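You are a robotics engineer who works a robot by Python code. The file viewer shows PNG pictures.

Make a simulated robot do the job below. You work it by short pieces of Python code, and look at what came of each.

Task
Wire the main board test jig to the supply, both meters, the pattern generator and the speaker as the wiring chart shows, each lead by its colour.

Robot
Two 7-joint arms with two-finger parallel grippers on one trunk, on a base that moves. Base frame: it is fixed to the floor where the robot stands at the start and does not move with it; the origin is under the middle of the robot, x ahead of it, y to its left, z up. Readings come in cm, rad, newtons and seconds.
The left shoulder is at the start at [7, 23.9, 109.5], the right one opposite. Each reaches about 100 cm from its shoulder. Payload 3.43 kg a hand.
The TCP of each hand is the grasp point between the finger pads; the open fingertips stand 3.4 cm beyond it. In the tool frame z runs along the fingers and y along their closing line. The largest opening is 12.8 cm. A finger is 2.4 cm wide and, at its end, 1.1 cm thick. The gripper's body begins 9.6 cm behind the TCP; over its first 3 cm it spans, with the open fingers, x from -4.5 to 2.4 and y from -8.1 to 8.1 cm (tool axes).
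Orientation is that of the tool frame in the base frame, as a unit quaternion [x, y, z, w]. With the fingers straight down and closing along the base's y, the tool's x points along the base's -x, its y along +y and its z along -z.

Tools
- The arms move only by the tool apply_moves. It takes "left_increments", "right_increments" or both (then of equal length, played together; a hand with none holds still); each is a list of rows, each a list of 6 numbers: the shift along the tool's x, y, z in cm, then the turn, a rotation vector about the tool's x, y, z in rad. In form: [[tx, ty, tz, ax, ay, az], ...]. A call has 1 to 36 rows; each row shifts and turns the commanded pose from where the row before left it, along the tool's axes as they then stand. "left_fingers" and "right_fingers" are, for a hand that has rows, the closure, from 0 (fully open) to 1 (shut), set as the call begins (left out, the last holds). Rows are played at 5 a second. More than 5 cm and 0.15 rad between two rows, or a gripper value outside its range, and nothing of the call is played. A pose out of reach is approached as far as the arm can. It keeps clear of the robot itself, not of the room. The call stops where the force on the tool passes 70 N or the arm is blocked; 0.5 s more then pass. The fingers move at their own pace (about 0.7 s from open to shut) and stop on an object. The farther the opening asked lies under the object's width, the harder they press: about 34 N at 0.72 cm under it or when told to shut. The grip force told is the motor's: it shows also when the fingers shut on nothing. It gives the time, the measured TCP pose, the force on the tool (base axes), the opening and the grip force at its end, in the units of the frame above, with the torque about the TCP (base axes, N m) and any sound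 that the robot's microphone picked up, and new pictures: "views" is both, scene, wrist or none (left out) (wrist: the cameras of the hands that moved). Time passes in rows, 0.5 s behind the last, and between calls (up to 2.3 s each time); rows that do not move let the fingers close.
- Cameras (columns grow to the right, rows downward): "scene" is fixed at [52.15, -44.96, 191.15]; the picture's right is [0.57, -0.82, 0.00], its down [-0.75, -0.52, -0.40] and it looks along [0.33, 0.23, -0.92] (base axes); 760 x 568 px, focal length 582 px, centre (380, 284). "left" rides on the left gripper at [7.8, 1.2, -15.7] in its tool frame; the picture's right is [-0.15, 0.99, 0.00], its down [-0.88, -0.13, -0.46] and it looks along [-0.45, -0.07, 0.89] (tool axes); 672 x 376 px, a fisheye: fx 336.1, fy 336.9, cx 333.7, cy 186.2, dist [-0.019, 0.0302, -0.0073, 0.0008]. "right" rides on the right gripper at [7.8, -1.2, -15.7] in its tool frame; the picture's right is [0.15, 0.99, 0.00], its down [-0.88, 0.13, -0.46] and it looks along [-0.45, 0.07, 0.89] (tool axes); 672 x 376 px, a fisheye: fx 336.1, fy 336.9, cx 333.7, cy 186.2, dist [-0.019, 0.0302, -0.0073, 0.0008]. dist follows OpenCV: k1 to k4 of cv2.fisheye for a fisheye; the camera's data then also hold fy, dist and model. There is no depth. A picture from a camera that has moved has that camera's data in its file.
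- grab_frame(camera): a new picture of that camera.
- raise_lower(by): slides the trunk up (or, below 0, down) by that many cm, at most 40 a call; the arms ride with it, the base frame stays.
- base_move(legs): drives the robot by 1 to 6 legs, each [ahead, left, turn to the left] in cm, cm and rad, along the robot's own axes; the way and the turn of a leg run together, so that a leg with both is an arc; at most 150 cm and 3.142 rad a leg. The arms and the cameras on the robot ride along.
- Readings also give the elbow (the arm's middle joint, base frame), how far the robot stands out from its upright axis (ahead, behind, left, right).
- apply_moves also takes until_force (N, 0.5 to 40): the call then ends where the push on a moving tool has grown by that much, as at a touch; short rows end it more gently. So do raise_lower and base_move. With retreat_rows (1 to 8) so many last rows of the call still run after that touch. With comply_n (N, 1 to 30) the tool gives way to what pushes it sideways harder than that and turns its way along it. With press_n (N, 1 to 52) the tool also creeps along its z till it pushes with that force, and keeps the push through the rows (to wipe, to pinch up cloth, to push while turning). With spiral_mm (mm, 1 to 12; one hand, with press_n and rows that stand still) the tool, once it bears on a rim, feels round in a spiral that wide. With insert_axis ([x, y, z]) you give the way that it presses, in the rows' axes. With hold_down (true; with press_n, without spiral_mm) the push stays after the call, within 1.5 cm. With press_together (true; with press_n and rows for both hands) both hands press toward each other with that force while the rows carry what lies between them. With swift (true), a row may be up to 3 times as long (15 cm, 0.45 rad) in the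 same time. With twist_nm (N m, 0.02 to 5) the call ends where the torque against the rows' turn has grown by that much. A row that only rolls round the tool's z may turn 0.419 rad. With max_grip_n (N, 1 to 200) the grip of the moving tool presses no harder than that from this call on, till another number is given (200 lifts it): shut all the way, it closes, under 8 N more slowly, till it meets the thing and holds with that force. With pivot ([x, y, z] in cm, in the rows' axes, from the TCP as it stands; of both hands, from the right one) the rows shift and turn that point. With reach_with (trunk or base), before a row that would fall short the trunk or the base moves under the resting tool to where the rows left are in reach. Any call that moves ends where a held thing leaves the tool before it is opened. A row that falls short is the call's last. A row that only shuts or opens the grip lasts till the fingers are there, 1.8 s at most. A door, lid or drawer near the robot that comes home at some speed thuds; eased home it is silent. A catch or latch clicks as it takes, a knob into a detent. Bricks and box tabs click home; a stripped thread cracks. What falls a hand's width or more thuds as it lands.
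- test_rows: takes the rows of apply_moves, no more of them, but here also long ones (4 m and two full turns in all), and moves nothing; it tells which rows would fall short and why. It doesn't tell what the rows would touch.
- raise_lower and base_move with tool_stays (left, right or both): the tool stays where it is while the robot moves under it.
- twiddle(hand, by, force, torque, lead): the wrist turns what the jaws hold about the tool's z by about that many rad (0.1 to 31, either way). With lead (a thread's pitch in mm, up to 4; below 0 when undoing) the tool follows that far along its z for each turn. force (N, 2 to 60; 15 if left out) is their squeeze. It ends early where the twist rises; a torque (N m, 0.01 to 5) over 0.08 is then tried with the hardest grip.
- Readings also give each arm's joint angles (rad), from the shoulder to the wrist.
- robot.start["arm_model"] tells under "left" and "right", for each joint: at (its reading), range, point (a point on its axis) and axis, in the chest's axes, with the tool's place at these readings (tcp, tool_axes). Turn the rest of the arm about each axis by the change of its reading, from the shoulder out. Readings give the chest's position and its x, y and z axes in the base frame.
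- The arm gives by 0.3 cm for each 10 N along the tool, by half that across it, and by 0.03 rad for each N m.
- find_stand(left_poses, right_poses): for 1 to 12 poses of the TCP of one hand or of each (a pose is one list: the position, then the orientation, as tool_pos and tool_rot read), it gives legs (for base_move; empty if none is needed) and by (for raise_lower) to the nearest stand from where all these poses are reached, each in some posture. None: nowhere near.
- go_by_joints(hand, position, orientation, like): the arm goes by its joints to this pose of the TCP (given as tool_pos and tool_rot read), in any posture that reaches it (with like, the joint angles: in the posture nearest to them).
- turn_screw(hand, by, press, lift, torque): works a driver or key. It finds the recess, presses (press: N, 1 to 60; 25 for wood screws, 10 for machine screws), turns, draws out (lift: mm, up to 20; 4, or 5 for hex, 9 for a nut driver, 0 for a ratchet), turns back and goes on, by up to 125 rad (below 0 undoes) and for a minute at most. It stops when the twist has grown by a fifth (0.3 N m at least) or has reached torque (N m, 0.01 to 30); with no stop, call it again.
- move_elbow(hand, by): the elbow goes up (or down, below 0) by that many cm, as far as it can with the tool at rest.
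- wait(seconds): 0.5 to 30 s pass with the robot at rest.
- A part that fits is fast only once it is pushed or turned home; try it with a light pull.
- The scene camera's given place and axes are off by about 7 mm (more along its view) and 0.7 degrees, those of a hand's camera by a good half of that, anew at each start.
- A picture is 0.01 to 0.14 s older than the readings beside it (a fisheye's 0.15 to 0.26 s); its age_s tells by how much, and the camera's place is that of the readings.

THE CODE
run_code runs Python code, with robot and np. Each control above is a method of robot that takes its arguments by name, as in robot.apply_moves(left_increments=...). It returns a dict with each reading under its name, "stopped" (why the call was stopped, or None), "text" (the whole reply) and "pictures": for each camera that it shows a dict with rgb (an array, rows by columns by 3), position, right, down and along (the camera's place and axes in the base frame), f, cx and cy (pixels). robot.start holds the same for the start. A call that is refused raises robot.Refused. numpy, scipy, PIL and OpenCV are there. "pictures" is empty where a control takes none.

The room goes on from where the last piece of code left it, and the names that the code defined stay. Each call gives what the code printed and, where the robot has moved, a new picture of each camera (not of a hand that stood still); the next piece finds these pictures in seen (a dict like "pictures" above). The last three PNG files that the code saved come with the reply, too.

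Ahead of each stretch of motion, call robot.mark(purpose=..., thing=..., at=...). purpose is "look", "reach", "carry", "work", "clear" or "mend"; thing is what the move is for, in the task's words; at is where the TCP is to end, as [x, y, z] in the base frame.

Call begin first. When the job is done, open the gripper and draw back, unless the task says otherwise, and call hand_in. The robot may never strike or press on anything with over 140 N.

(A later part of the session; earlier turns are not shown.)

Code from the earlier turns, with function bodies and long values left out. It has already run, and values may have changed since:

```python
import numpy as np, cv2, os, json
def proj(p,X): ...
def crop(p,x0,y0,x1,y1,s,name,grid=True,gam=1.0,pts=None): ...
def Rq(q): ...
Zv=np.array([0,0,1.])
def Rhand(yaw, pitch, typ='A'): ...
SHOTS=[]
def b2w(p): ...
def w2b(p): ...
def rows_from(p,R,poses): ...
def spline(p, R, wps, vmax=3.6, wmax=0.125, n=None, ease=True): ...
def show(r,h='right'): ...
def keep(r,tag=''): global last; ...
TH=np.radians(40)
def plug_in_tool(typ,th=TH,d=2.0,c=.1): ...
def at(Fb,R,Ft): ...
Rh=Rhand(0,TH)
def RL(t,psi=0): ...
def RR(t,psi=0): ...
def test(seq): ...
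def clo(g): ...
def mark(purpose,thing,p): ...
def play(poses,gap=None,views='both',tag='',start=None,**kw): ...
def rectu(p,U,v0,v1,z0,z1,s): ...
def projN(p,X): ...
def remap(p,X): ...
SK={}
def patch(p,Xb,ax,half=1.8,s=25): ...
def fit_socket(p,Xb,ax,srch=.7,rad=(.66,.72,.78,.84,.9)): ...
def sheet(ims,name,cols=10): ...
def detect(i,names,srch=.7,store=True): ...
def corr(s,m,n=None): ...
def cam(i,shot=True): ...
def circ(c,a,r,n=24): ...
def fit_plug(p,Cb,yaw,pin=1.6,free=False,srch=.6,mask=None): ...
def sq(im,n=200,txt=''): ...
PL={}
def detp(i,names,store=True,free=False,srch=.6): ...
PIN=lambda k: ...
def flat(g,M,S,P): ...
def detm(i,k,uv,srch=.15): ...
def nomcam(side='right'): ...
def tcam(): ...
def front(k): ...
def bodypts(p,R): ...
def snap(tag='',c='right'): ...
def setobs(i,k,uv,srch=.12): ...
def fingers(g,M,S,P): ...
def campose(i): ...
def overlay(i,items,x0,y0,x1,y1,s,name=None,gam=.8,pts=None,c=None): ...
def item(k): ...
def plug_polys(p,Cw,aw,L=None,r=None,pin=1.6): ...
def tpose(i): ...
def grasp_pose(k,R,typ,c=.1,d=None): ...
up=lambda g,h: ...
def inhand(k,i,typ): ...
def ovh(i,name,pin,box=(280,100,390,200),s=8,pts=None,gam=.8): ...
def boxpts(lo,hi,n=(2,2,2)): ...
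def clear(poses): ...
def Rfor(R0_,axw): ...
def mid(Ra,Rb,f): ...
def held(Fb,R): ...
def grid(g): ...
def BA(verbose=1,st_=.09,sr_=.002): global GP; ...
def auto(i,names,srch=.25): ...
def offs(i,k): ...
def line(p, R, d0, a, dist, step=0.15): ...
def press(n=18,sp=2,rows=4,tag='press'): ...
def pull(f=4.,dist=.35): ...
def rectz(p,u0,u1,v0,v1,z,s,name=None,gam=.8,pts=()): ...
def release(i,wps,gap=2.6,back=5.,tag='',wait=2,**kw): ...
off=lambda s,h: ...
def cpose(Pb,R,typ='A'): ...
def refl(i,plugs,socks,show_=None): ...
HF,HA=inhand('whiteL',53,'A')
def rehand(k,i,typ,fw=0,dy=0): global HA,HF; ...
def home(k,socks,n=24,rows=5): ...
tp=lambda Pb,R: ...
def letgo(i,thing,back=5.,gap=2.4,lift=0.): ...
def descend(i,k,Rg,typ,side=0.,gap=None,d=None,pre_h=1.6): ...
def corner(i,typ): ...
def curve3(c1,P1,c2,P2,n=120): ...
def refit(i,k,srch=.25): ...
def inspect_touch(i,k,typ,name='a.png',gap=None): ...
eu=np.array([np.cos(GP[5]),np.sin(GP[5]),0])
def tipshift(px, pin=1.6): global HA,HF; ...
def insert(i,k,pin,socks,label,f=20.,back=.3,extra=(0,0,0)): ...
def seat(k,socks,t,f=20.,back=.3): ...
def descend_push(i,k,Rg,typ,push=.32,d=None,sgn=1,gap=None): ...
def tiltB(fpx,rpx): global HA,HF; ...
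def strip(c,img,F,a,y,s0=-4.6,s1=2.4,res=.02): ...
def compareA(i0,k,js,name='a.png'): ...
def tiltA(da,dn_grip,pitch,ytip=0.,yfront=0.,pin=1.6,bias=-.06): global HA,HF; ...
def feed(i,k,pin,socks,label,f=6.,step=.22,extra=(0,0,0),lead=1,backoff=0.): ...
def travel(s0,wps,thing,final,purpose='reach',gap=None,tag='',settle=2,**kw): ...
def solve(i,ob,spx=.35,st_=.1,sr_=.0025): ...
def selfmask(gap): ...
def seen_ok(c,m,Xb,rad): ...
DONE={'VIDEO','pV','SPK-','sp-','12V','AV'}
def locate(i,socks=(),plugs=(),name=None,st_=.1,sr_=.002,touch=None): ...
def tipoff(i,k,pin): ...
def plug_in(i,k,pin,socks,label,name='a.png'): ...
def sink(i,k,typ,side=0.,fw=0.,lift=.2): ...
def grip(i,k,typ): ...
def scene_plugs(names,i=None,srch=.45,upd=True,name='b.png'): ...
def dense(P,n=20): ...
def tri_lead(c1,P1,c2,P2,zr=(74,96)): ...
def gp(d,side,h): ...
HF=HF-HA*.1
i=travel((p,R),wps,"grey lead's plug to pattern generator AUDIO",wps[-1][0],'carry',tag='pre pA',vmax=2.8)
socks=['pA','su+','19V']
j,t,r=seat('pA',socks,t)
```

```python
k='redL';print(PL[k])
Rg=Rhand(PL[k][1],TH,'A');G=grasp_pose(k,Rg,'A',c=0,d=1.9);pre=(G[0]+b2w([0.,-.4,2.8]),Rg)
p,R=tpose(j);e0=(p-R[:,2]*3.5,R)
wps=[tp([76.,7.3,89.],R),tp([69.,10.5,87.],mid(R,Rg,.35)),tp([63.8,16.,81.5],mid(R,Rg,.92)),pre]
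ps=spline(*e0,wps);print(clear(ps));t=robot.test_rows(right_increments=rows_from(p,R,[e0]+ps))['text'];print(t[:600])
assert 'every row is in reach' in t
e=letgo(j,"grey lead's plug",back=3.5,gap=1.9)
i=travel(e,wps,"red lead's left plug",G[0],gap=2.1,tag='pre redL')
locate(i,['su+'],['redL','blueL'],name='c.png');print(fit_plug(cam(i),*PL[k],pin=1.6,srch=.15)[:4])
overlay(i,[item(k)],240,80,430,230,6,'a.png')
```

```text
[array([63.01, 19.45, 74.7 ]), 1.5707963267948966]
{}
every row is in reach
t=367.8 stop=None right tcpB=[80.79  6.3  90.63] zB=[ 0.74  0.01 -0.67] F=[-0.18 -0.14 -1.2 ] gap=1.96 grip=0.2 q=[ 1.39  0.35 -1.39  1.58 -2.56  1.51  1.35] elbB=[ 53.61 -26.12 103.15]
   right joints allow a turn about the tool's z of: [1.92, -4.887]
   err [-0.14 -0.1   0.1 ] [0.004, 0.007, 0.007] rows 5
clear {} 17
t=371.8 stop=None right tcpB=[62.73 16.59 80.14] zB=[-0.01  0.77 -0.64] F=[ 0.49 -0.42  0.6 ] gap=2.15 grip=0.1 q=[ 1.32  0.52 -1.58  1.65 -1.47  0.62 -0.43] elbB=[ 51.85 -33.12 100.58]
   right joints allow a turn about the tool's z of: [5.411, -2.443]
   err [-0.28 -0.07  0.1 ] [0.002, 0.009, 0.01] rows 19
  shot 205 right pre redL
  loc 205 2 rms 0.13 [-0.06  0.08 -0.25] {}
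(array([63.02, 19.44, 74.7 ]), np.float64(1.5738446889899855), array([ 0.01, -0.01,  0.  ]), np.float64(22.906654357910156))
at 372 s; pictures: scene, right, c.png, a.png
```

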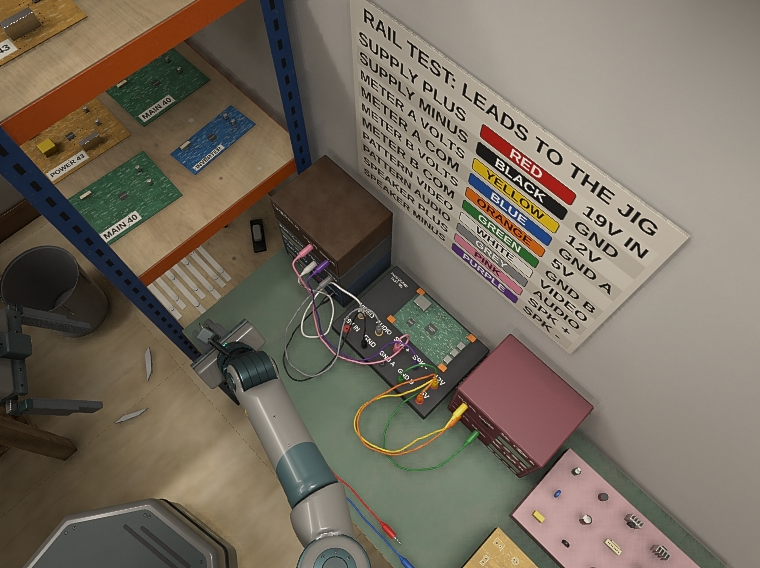

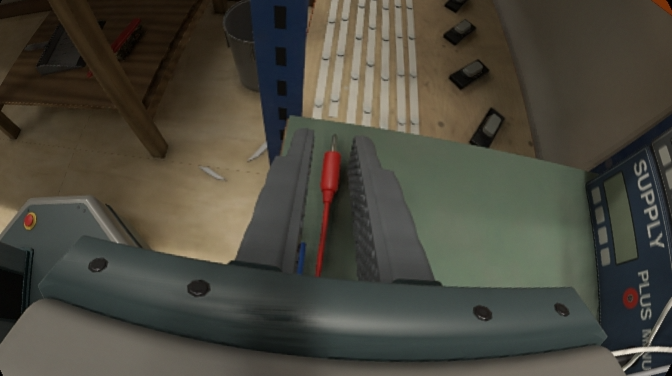

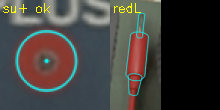

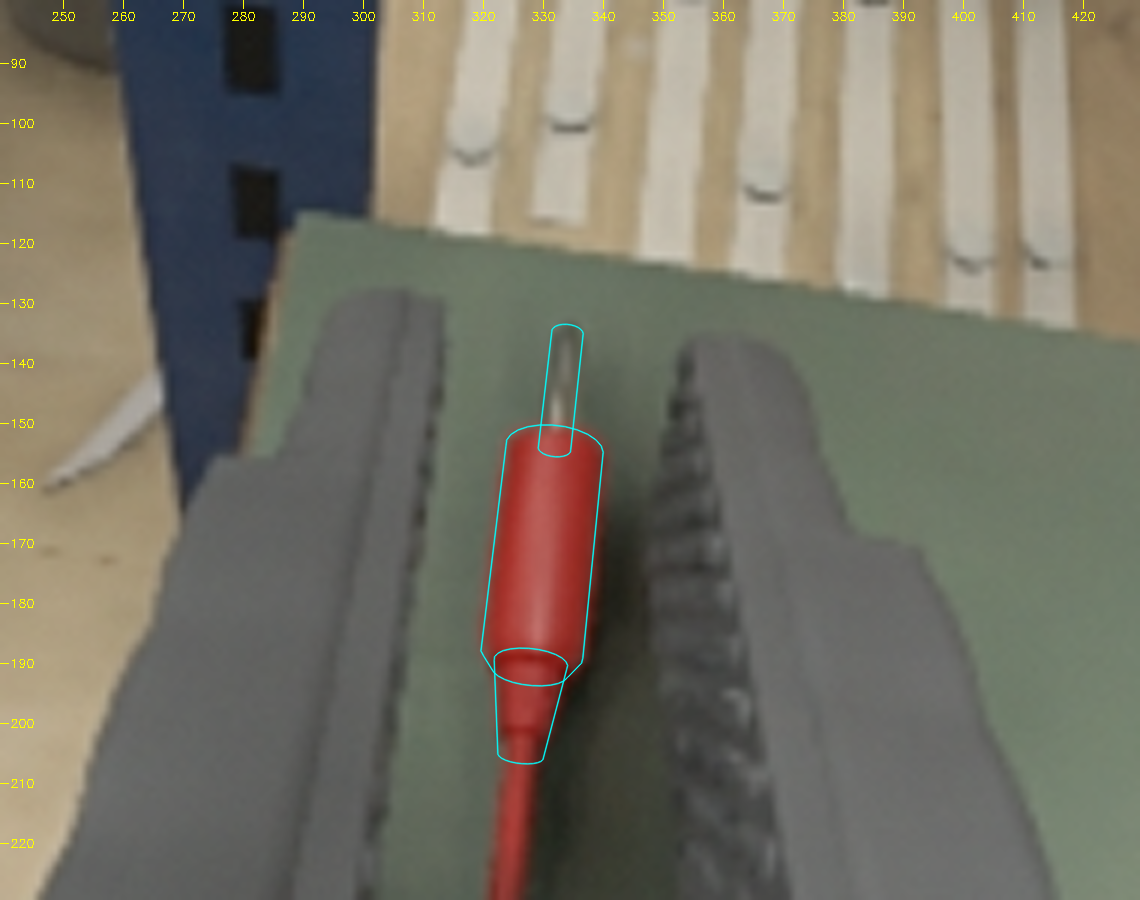

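```python
i=descend(i,k,Rg,'A',d=1.95)
locate(i,['su+'],['redL','blueL'],touch='A')
h=inspect_touch(i,k,'A','c.png');refit(i,k,.15)
if h<.08:
    it=i;j=grip(i,k,'A');compareA(i,k,[j],'a.png')
    s=snap('sc','scene');l=snap('l','left');crop(SHOTS[s],260,230,420,400,6,'b.png',gam=.7)
```

```text
t=374.9 stop=stopped in row 10 (right hand): the force on the tool changed by as much as was asked; the commanded pose now lies on the row's line, as far along as the tool got right tcpB=[63.03 16.92 77.06] zB=[ 0.    0.77 -0.64] F=[-0.19  0.98  0.7 ] gap=2.15 grip=0.1 q=[ 1.27  0.5  -1.59  1.61 -1.5   0.58 -0.45] elbB=[ 51.3  -32.85  98.67]
   right joints allow a turn about the tool's z of: [5.411, -2.443] | stopped in row 10 (right hand): the force on the tool changed by as much as was asked; the commanded pose now lies on the row's line, as far along as the tool got
   err [ 0.02 -0.09  0.22] [0.001, -0.001, -0.004] rows 10
  shot 206 right touch redL
  loc 206 2 rms 0.26 [-0.04  0.09 -0.01] {}
corner [63.01 18.8  74.03] above mat -0.1
d 2.0 side -0.0
redL [63.01 19.47 74.7 ] 1.571 [-0.    0.03] 23.0
t=375.9 stop=None right tcpB=[63.   16.92 77.07] zB=[ 0.    0.77 -0.64] F=[ 0.25 -0.77  0.9 ] gap=1.04 grip=34.2 q=[ 1.27  0.5  -1.59  1.61 -1.5   0.58 -0.45] elbB=[ 51.3  -32.85  98.67]
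   right joints allow a turn about the tool's z of: [5.411, -2.443]
   err [-0.   -0.04 -0.06] [-0.004, 0.002, -0.002] rows 3
  shot 207 right grip redL
HF [0.61 0.   4.53] [ 0.64 -0.    0.77]
  shot 208 scene sc
  shot 209 left l
at 376 s; pictures: scene, right, c.png, a.png, b.png
```

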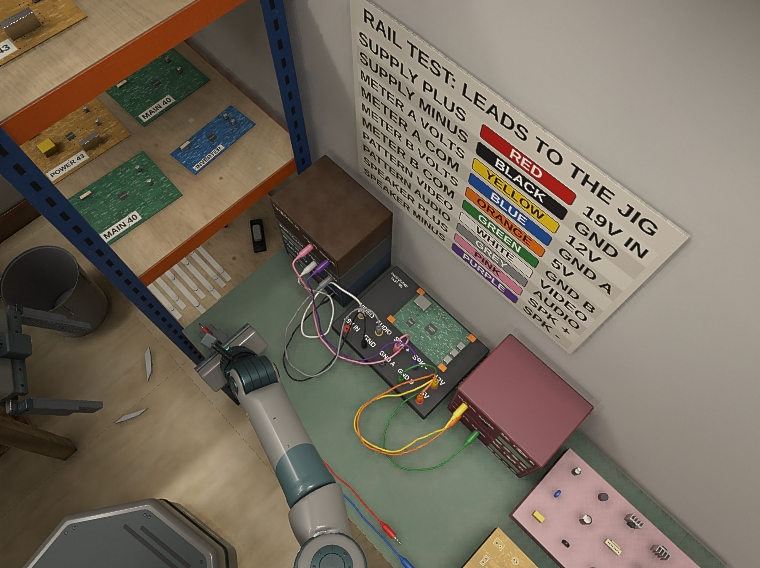

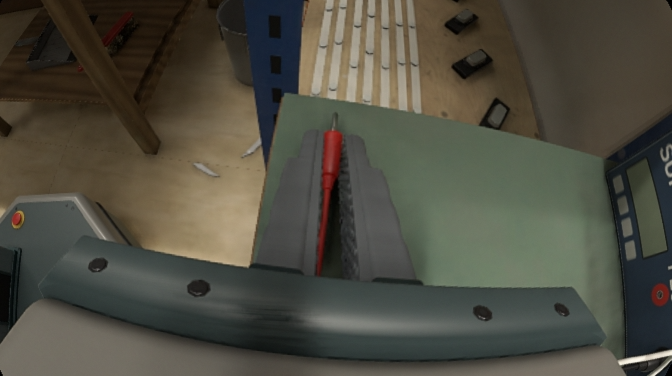

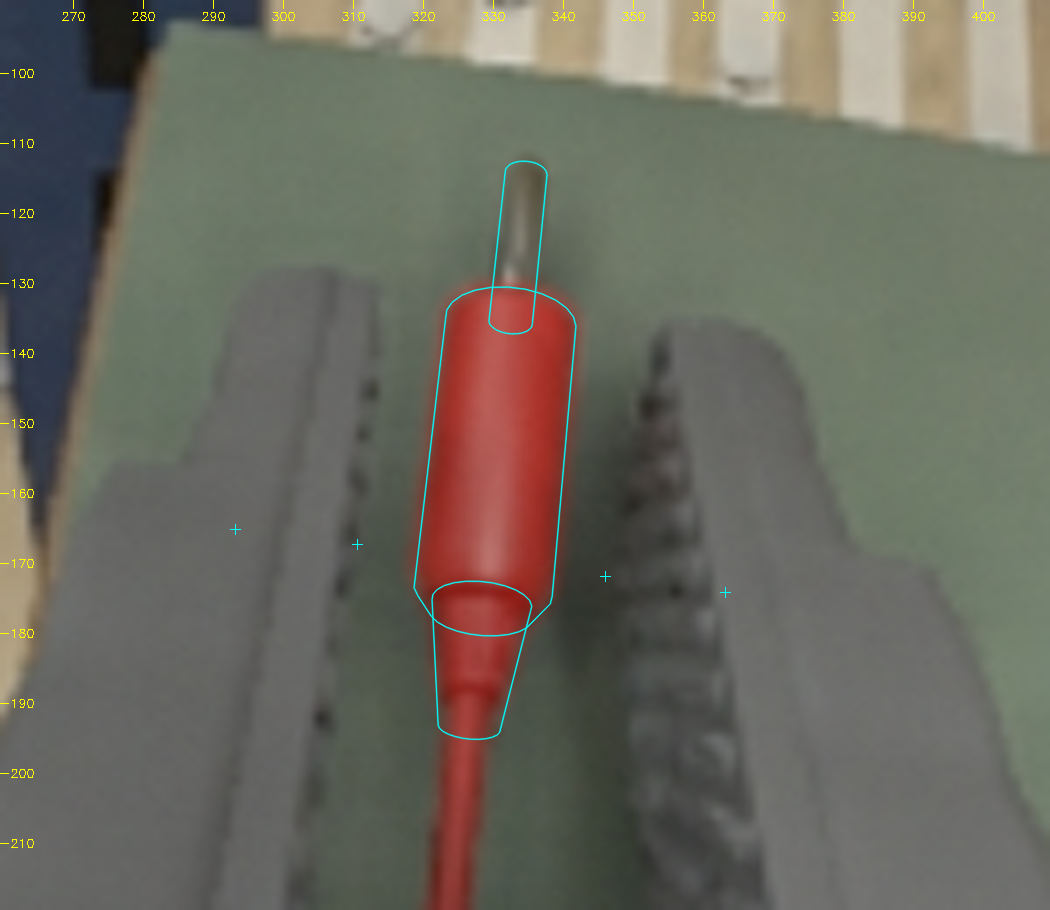

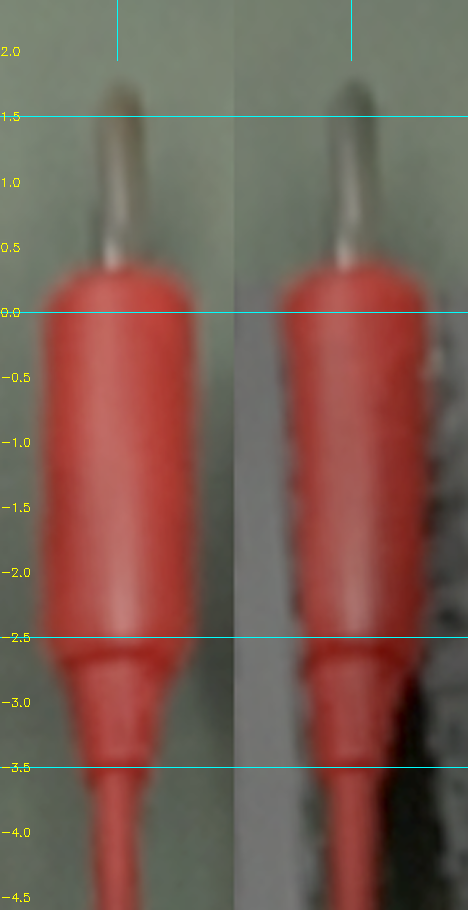

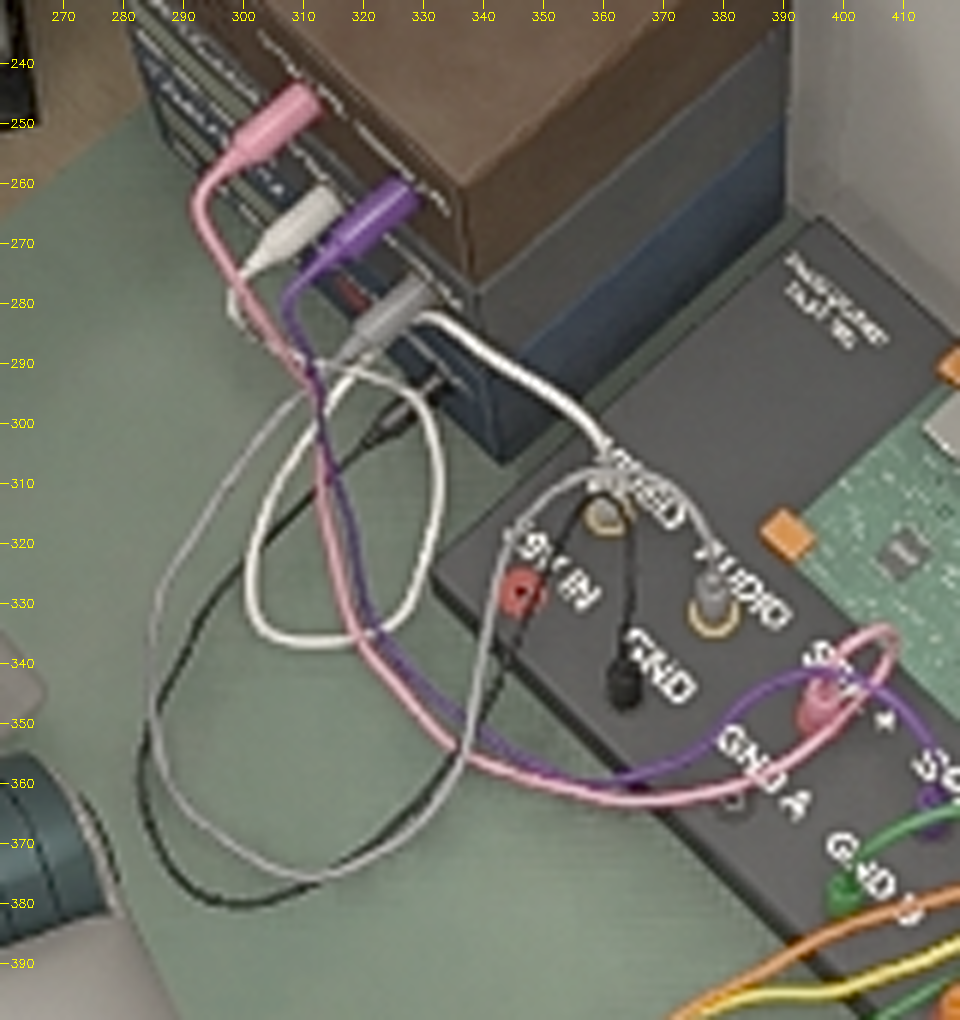

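```python
tiltA(0.02,0,0,0,0)
p,R=tpose(it);Rh_=Rfor(Rh,b2w(eu));S=SK['su+'][0]
wps=[(p+Zv*2.2+b2w([.3,-.8,0]),R),held([69.,16.,79.],mid(R,Rh_,.45)),held([76.5,12.6,78.8],mid(R,Rh_,.92)),held([81.5,11.3,78.2],Rh_),held(S-eu*2.3,Rh_)]
i=travel((p,R),wps,"red lead's plug to supply PLUS",wps[-1][0],'carry',tag='pre su+',vmax=3.)
socks=['su+','19V','GNDA']
locate(i,socks,name='c.png');offs(i,'su+');ovh(i,'a.png',1.6,box=(260,50,410,200),s=6,pts=[proj(cam(i),b2w(S))])
```

```text
HF [0.57 0.   4.59] [0.64 0.   0.77]
clear {} 17
t=379.9 stop=None right tcpB=[80.81 10.98 80.32] zB=[ 0.77 -0.   -0.64] F=[ 0.41 -0.53  0.2 ] gap=1.04 grip=34.7 q=[ 1.29  0.24 -1.52  1.43 -2.71  1.4   1.49] elbB=[ 52.74 -21.35  98.41]
   right joints allow a turn about the tool's z of: [1.571, -5.061]
   err [-0.15  0.02 -0.1 ] [-0.0, -0.001, 0.003] rows 19
  shot 210 right pre su+
  loc 210 2 rms 0.05 [-0.04 -0.02 -0.02] {}
front [84.67 10.98 77.86] axis [1.0, -0.007, 0.002] dist along 2.48 lateral need [-0.   -0.05  0.06]
at 380 s; pictures: scene, right, c.png, a.png
```

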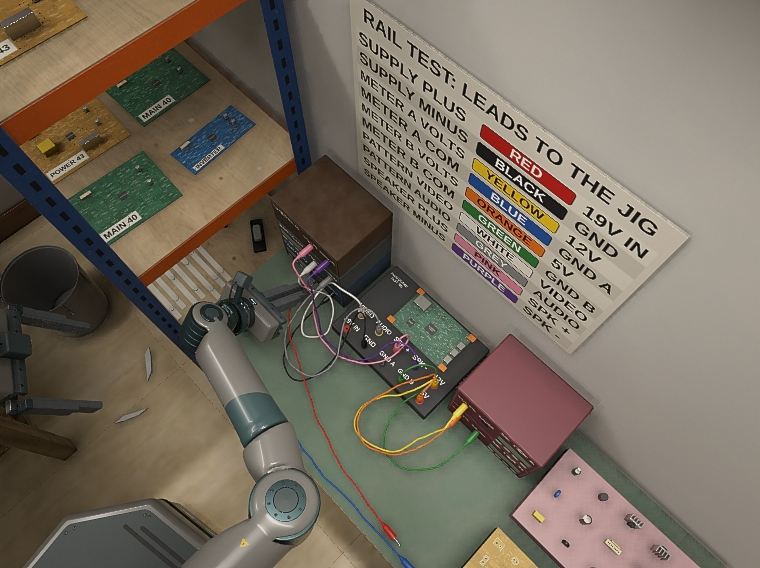

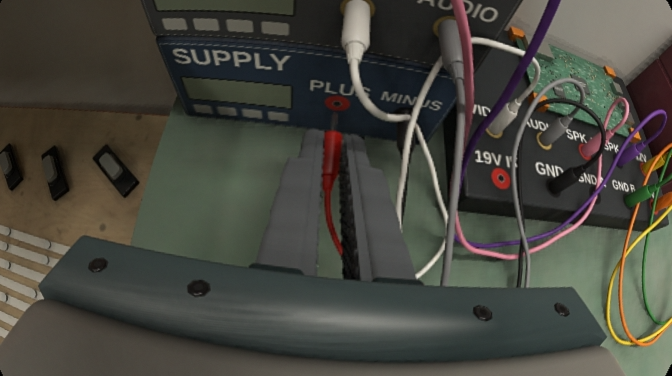

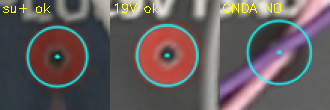

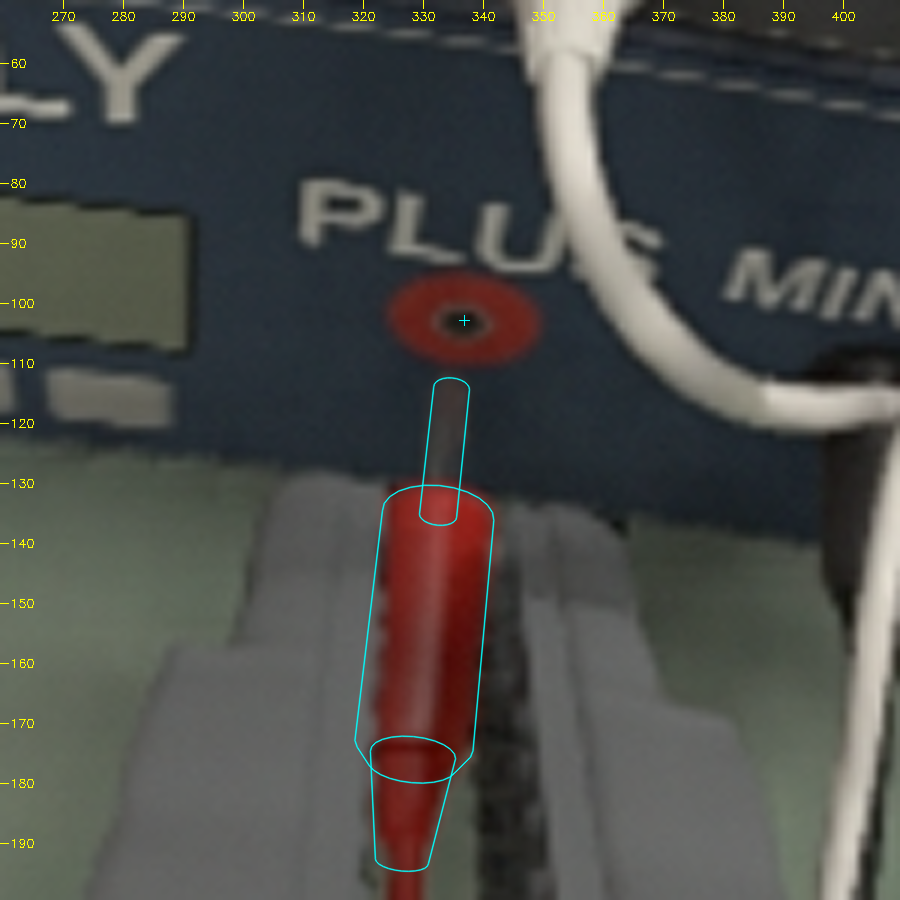

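```python
socks=['su+','19V']
j=plug_in(i,'su+',1.6,socks,"red plug into supply PLUS")
s=snap('sc','scene');l=snap('l','left');c=dict(cam(s));c['rgb']=SHOTS[s]['rgb']
rectz(c,57,80,-46,-16,74.7,30,'b.png',pts=[PL[q][0] for q in ['redR','blueR']])
crop(SHOTS[s],260,260,420,420,6,'c.png',gam=.7);pass
```

```text
tip gap 0.88 side [-0.   -0.05  0.06]
tip gap 0.88 side [-0.   -0.04  0.05]
t=382.4 stop=stopped in row 10 (right hand): the force on the tool changed by as much as was asked; the commanded pose now lies on the row's line, as far along as the tool got right tcpB=[82.82 10.92 80.42] zB=[ 0.77 -0.   -0.64] F=[0.17 1.25 0.3 ] gap=1.04 grip=33.8 q=[ 1.31  0.22 -1.53  1.36 -2.69  1.34  1.47] elbB=[ 52.91 -20.86  98.62]
   right joints allow a turn about the tool's z of: [1.745, -5.061] | stopped in row 10 (right hand): the force on the tool changed by as much as was asked; the commanded pose now lies on the row's line, as far along as the tool got
   err [-0.36 -0.03  0.03] [0.002, 0.003, 0.001] rows 10
  shot 211 right in su+
  loc 211 1 rms 0.01 [-0.03  0.01  0.02] {}
front [86.65 10.86 77.85] axis [1.0, -0.005, 0.002] dist along 0.5 lateral need [0.   0.05 0.07]
t=385.4 stop=None right tcpB=[83.31 11.03 80.25] zB=[ 0.77 -0.01 -0.64] F=[ 5.14 -0.25 -1.3 ] gap=1.04 grip=33.7 q=[ 1.31  0.22 -1.52  1.33 -2.69  1.33  1.46] elbB=[ 52.77 -20.4   98.83]
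   right joints allow a turn about the tool's z of: [1.745, -5.061] | a touch in row 8; it went on from row 14 | heard: snap
  shot 212 right home su+
  loc 212 1 rms 0.02 [-0.02 -0.09  0.02] {}
front [87.2  10.88 77.87] axis [1.0, -0.008, 0.0] dist along -0.06 lateral need [0.   0.03 0.06]
SEATED
  shot 213 scene sc
  shot 214 left l
at 385 s; pictures: scene, right, a.png, b.png, c.png
```

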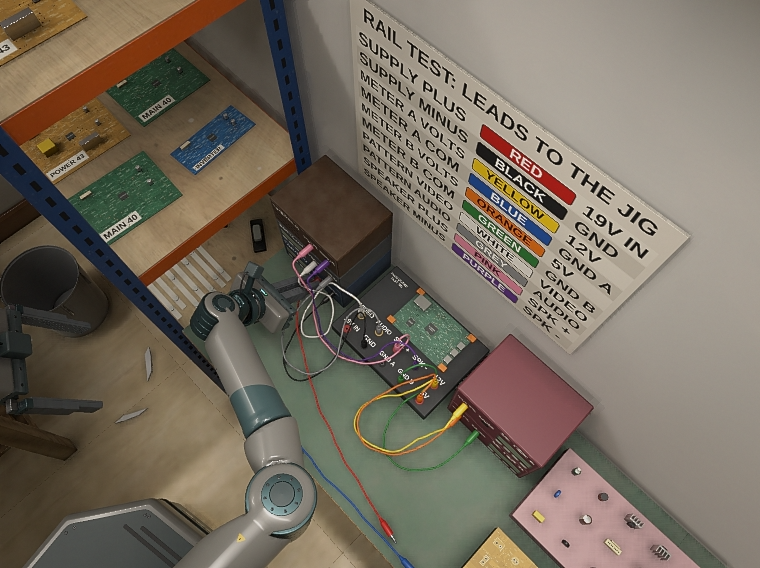

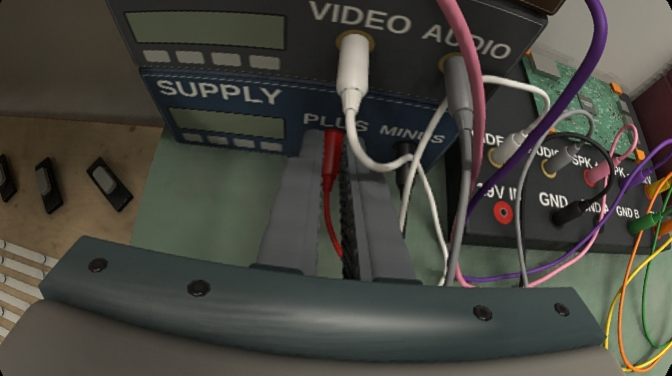

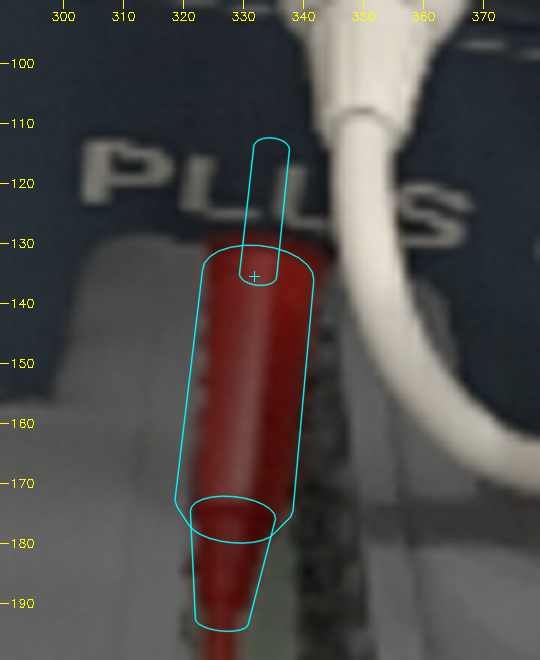

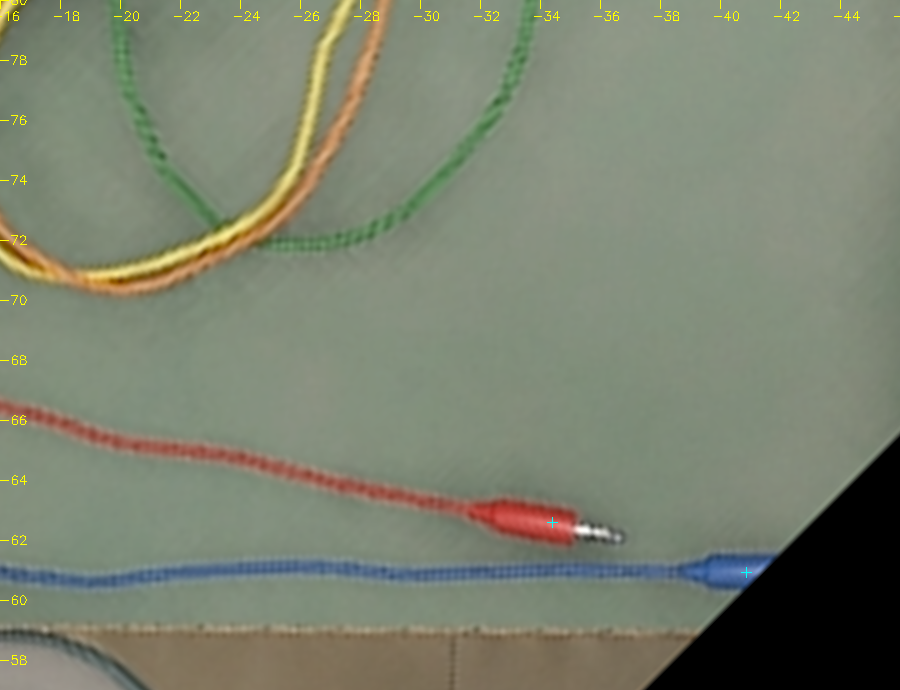

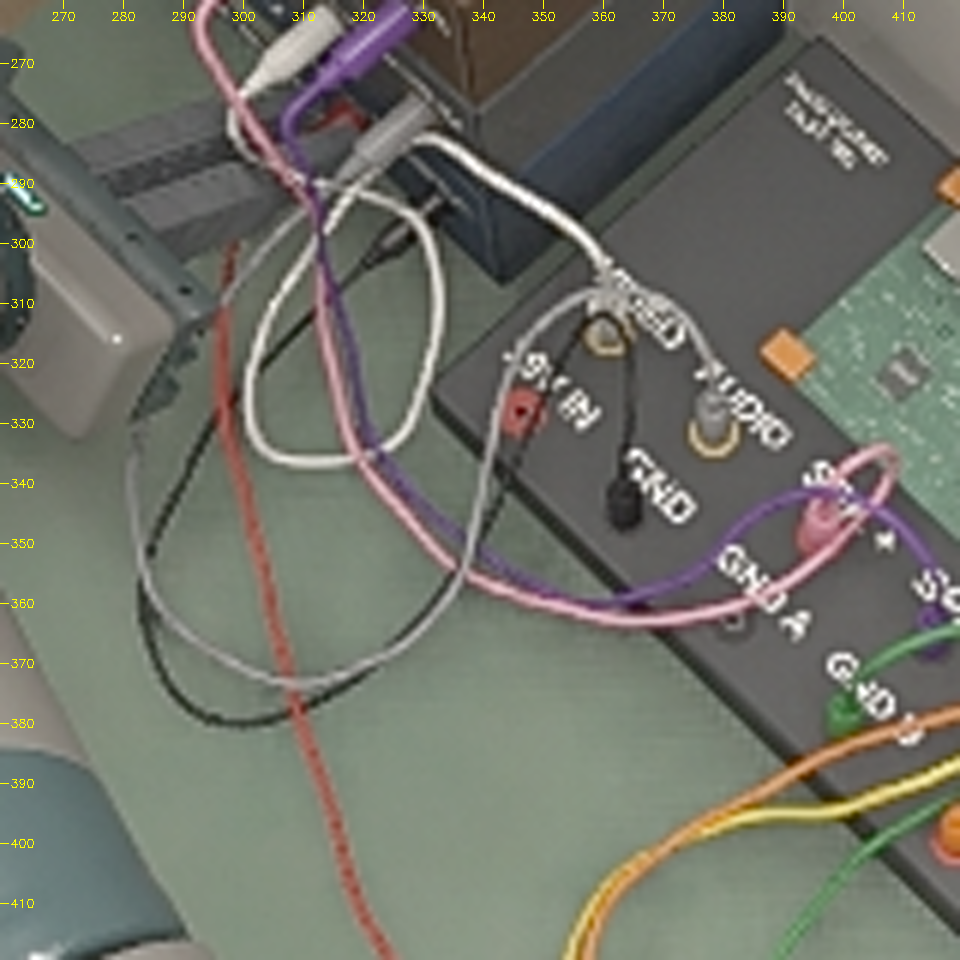

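```python
k='redR';PL[k]=[np.array([62.6,-33.85,74.7]),-1.74];refit(s,k)
Rg=Rhand(PL[k][1],TH,'B');G=grasp_pose(k,Rg,'B',c=0,d=2.);pre=(G[0]+b2w([.2,.3,2.8]),Rg)
p,R=tpose(j);e0=(p-R[:,2]*4.,R)
wps=[tp([75.,10.8,84.],R),tp([67.5,5.,87.],mid(R,Rg,.15)),tp([64.,-14.,87.],mid(R,Rg,.6)),tp([63.3,-30.,82.],mid(R,Rg,.95)),pre]
ps=spline(*e0,wps);print(clear(ps));t=robot.test_rows(right_increments=rows_from(p,R,[e0]+ps))['text'];print(t[:600])
assert 'every row is in reach' in t
e=letgo(j,"red lead's plug",back=4.,gap=2.0)
i=travel(e,wps,"red lead's right plug",G[0],gap=1.62,tag='pre redR')
locate(i,['AC'],['redR','blueR'],name='c.png');print(fit_plug(cam(i),*PL[k],pin=1.6,srch=.15)[:4])
overlay(i,[item(k)],240,20,430,170,6,'a.png')
```

```text
redR [ 62.63 -33.77  74.7 ] -1.739 [0.03 0.08] 23.5
{}
every row is in reach
t=387.5 stop=None right tcpB=[79.87 10.75 83.11] zB=[ 0.77 -0.   -0.64] F=[ 0.72 -0.58 -0.4 ] gap=2.05 grip=0.1 q=[ 1.33  0.25 -1.51  1.49 -2.68  1.45  1.49] elbB=[ 53.14 -21.94  99.68]
   right joints allow a turn about the tool's z of: [1.745, -5.061]
   err [-0.36 -0.2   0.19] [0.003, 0.003, 0.002] rows 5
clear {} 22
t=392.4 stop=None right tcpB=[ 63.09 -31.03  79.92] zB=[-0.13 -0.76 -0.64] F=[-0.1  -0.02  1.1 ] gap=1.64 grip=0.1 q=[ 1.74  0.62 -2.24  1.66 -1.67  1.84 -0.21] elbB=[ 50.9  -37.85 113.64]
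   right joints allow a turn about the tool's z of: [3.142, -2.793]
   err [-0.15 -0.01 -0.12] [0.001, -0.002, 0.001] rows 24
  shot 215 right pre redR
  loc 215 1 rms 0.12 [0.04 0.07 0.01] {}
(array([ 62.62, -33.76,  74.7 ]), np.float64(-1.7411582436069732), array([-0.01,  0.01, -0.  ]), np.float64(24.918134689331055))
at 392 s; pictures: scene, right, c.png, a.png
```

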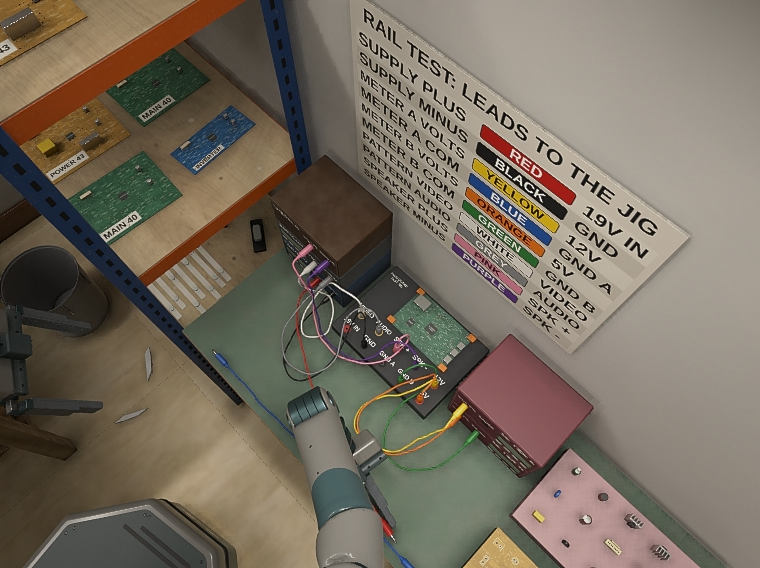

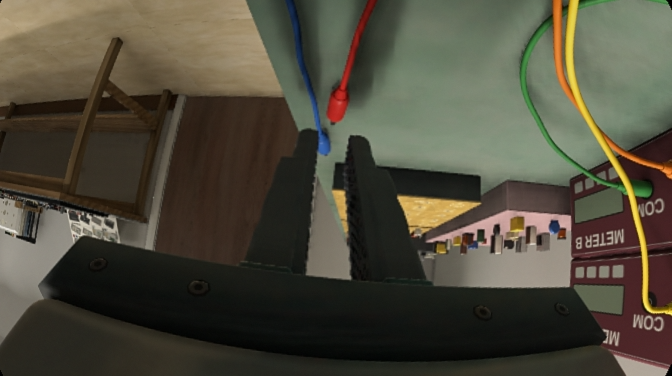

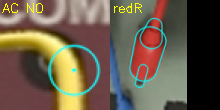

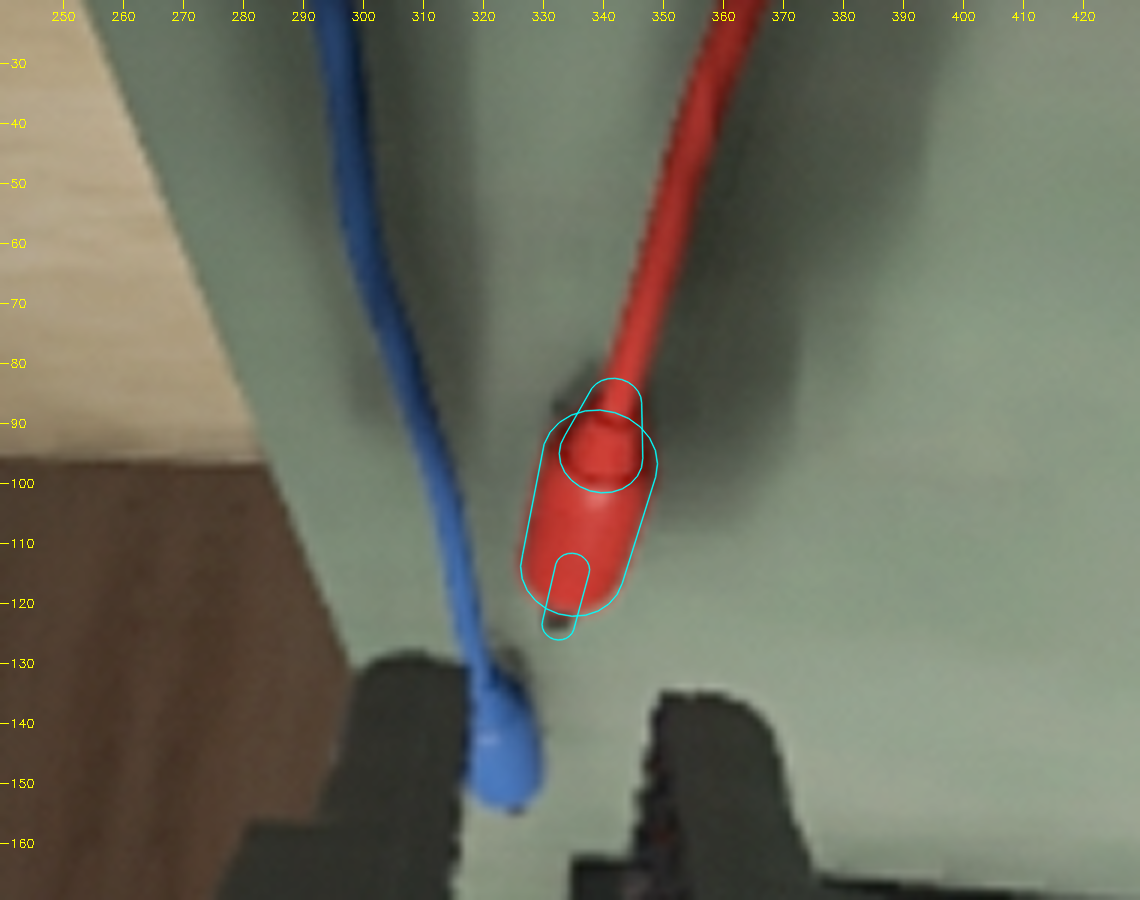

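```python
p,R=tpose(i)
ps=spline(p,R,[gp(1.98,.14,1.6),gp(1.98,.14,.7)],vmax=1.5,ease=False)+[gp(1.98,.16,.42),gp(1.98,.33,.3),gp(1.98,.42,.2)]+[gp(1.98,.42,h) for h in(.1,0,-.1,-.2,-.3,-.4)]
r=play(ps,start=(p,R),until_force=4.,tag='touch '+k,views='none');i=snap('touch '+k)
locate(i,['AC'],['blueR'],name='c.png')
crop(SHOTS[i],250,70,410,210,7,'b.png',gam=.6)
c=corner(i,'B')
s=snap('sc','scene');c=dict(cam(s));c['rgb']=SHOTS[s]['rgb'];rectz(c,59,67,-40,-30,74.7,60,'a.png',pts=[PL[k][0]]);pass
```

```text
t=395.8 stop=stopped in row 11 (right hand): the force on the tool changed by as much as was asked; the commanded pose now lies on the row's line, as far along as the tool got right tcpB=[ 63.65 -31.53  77.23] zB=[-0.13 -0.76 -0.64] F=[-0.2  -0.04  0.7 ] gap=1.64 grip=0.0 q=[ 1.68  0.61 -2.25  1.61 -1.7   1.81 -0.23] elbB=[ 51.34 -37.32 111.69]
   right joints allow a turn about the tool's z of: [3.142, -2.618] | stopped in row 11 (right hand): the force on the tool changed by as much as was asked; the commanded pose now lies on the row's line, as far along as the tool got
   err [ 0.19 -0.19  0.39] [-0.001, -0.001, -0.007] rows 11
  shot 216 right touch redR
  nothing to locate by
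corner [ 63.36 -33.23  74.1 ] above mat -0.04
  shot 217 scene sc
at 396 s; pictures: scene, right, c.png, b.png, a.png
```

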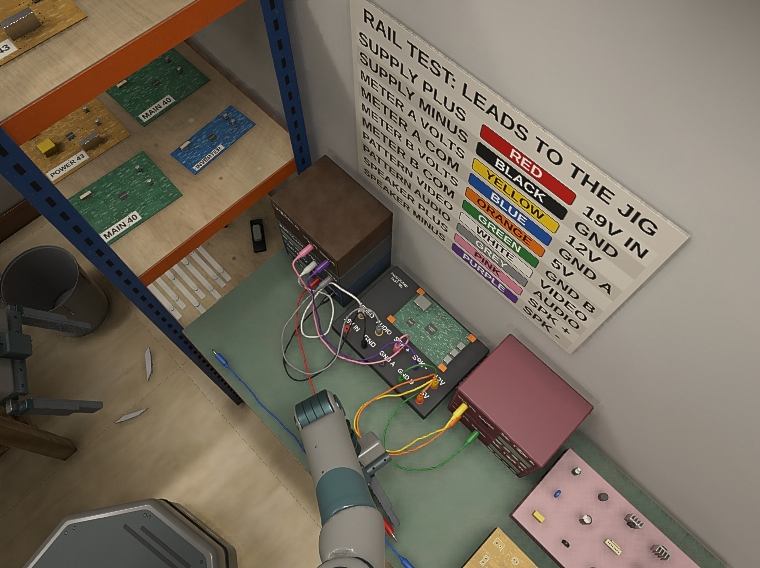

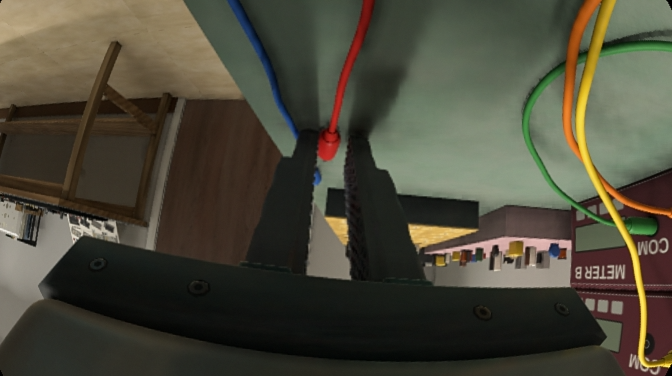

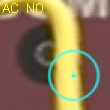

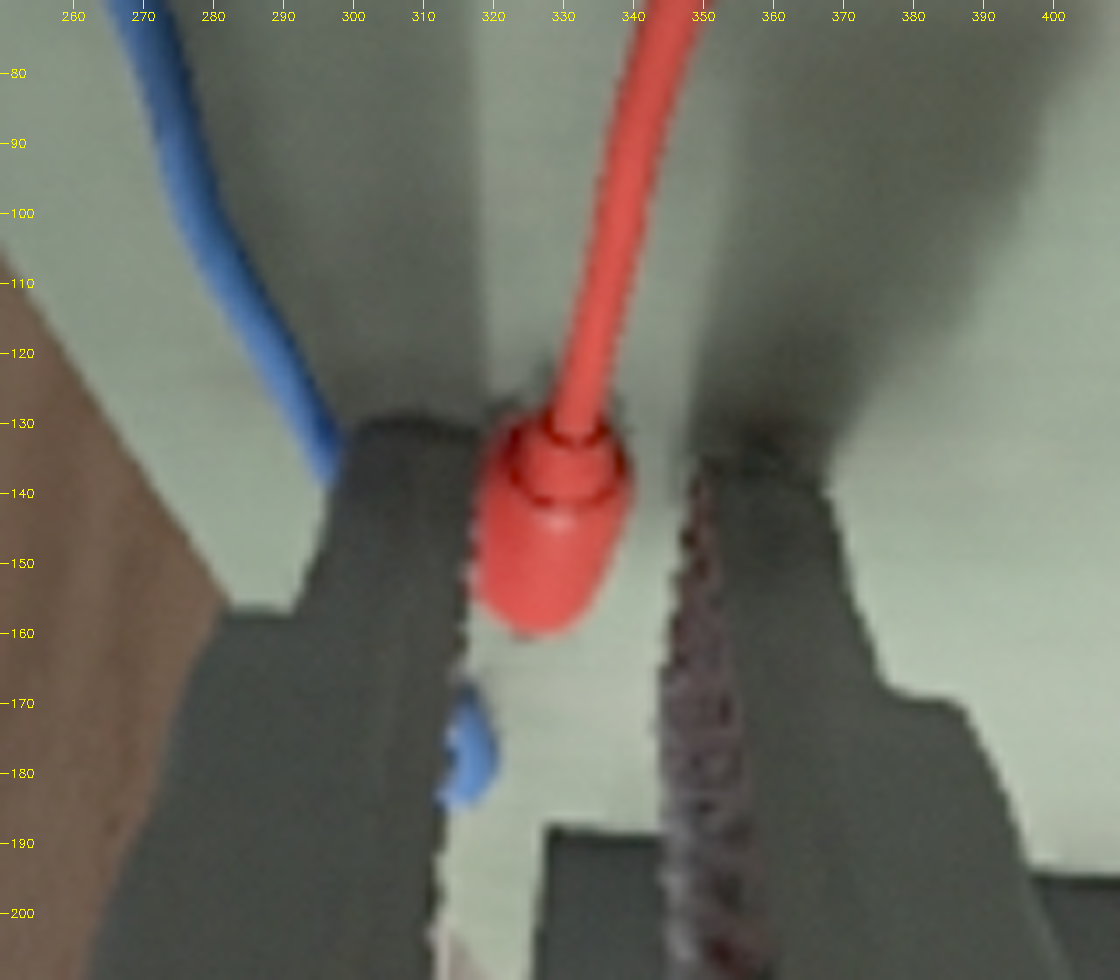

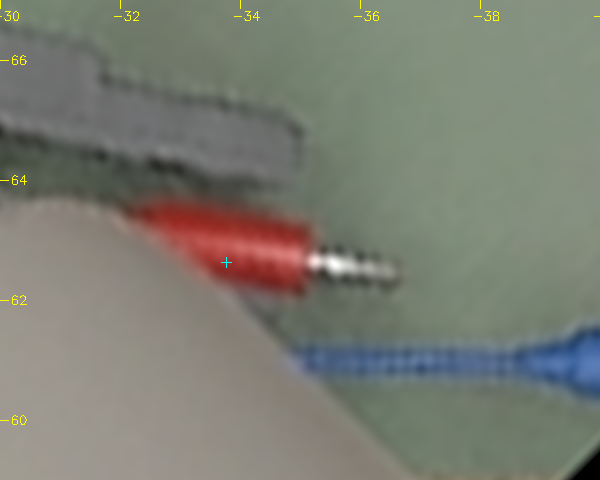

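```python
PL[k]=[np.array([62.88,-33.79,74.7]),-1.725]
print(fit_plug(cam(s),*PL[k],pin=1.6,srch=.1)[:4])
locate(i,[],['redR'],touch='B')
print(inspect_touch(i,k,'B','a.png'));it=i
j=grip(i,k,'B');ovh(j,'b.png',1.6,box=(290,100,380,190),s=9)
s=snap('sc','scene');l=snap('l','left');c=dict(cam(s));c['rgb']=SHOTS[s]['rgb']
p,R=tpose(it);F=w2b(p+R@HF);T=w2b(p+R@(HF+HA*1.6));rectz(c,59,67,-40,-30,74.7,60,'c.png',pts=[F,T]);print(F,T)
```

```text
(array([ 62.93, -33.84,  74.7 ]), np.float64(-1.808000064890273), array([ 0.05, -0.05, -0.08]), np.float64(19.478391647338867))
  nothing to locate by
corner [ 63.36 -33.23  74.1 ] above mat -0.04
d 1.98 side 0.39
-0.036210779516764546
t=396.8 stop=None right tcpB=[ 63.6  -31.55  77.23] zB=[-0.13 -0.76 -0.64] F=[-0.22  1.18  0.3 ] gap=1.02 grip=33.6 q=[ 1.68  0.61 -2.25  1.61 -1.7   1.81 -0.22] elbB=[ 51.34 -37.32 111.69]
   right joints allow a turn about the tool's z of: [3.142, -2.618]
   err [-0.07 -0.12  0.03] [-0.001, 0.002, -0.002] rows 3
  shot 218 right grip redR
HF [-0.54  0.    4.54] [-0.64  0.    0.77]
  shot 219 scene sc
  shot 220 left l
[ 63.02 -35.18  74.7 ] [ 62.74 -36.76  74.7 ]
at 397 s; pictures: scene, right, a.png, b.png, c.png
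```

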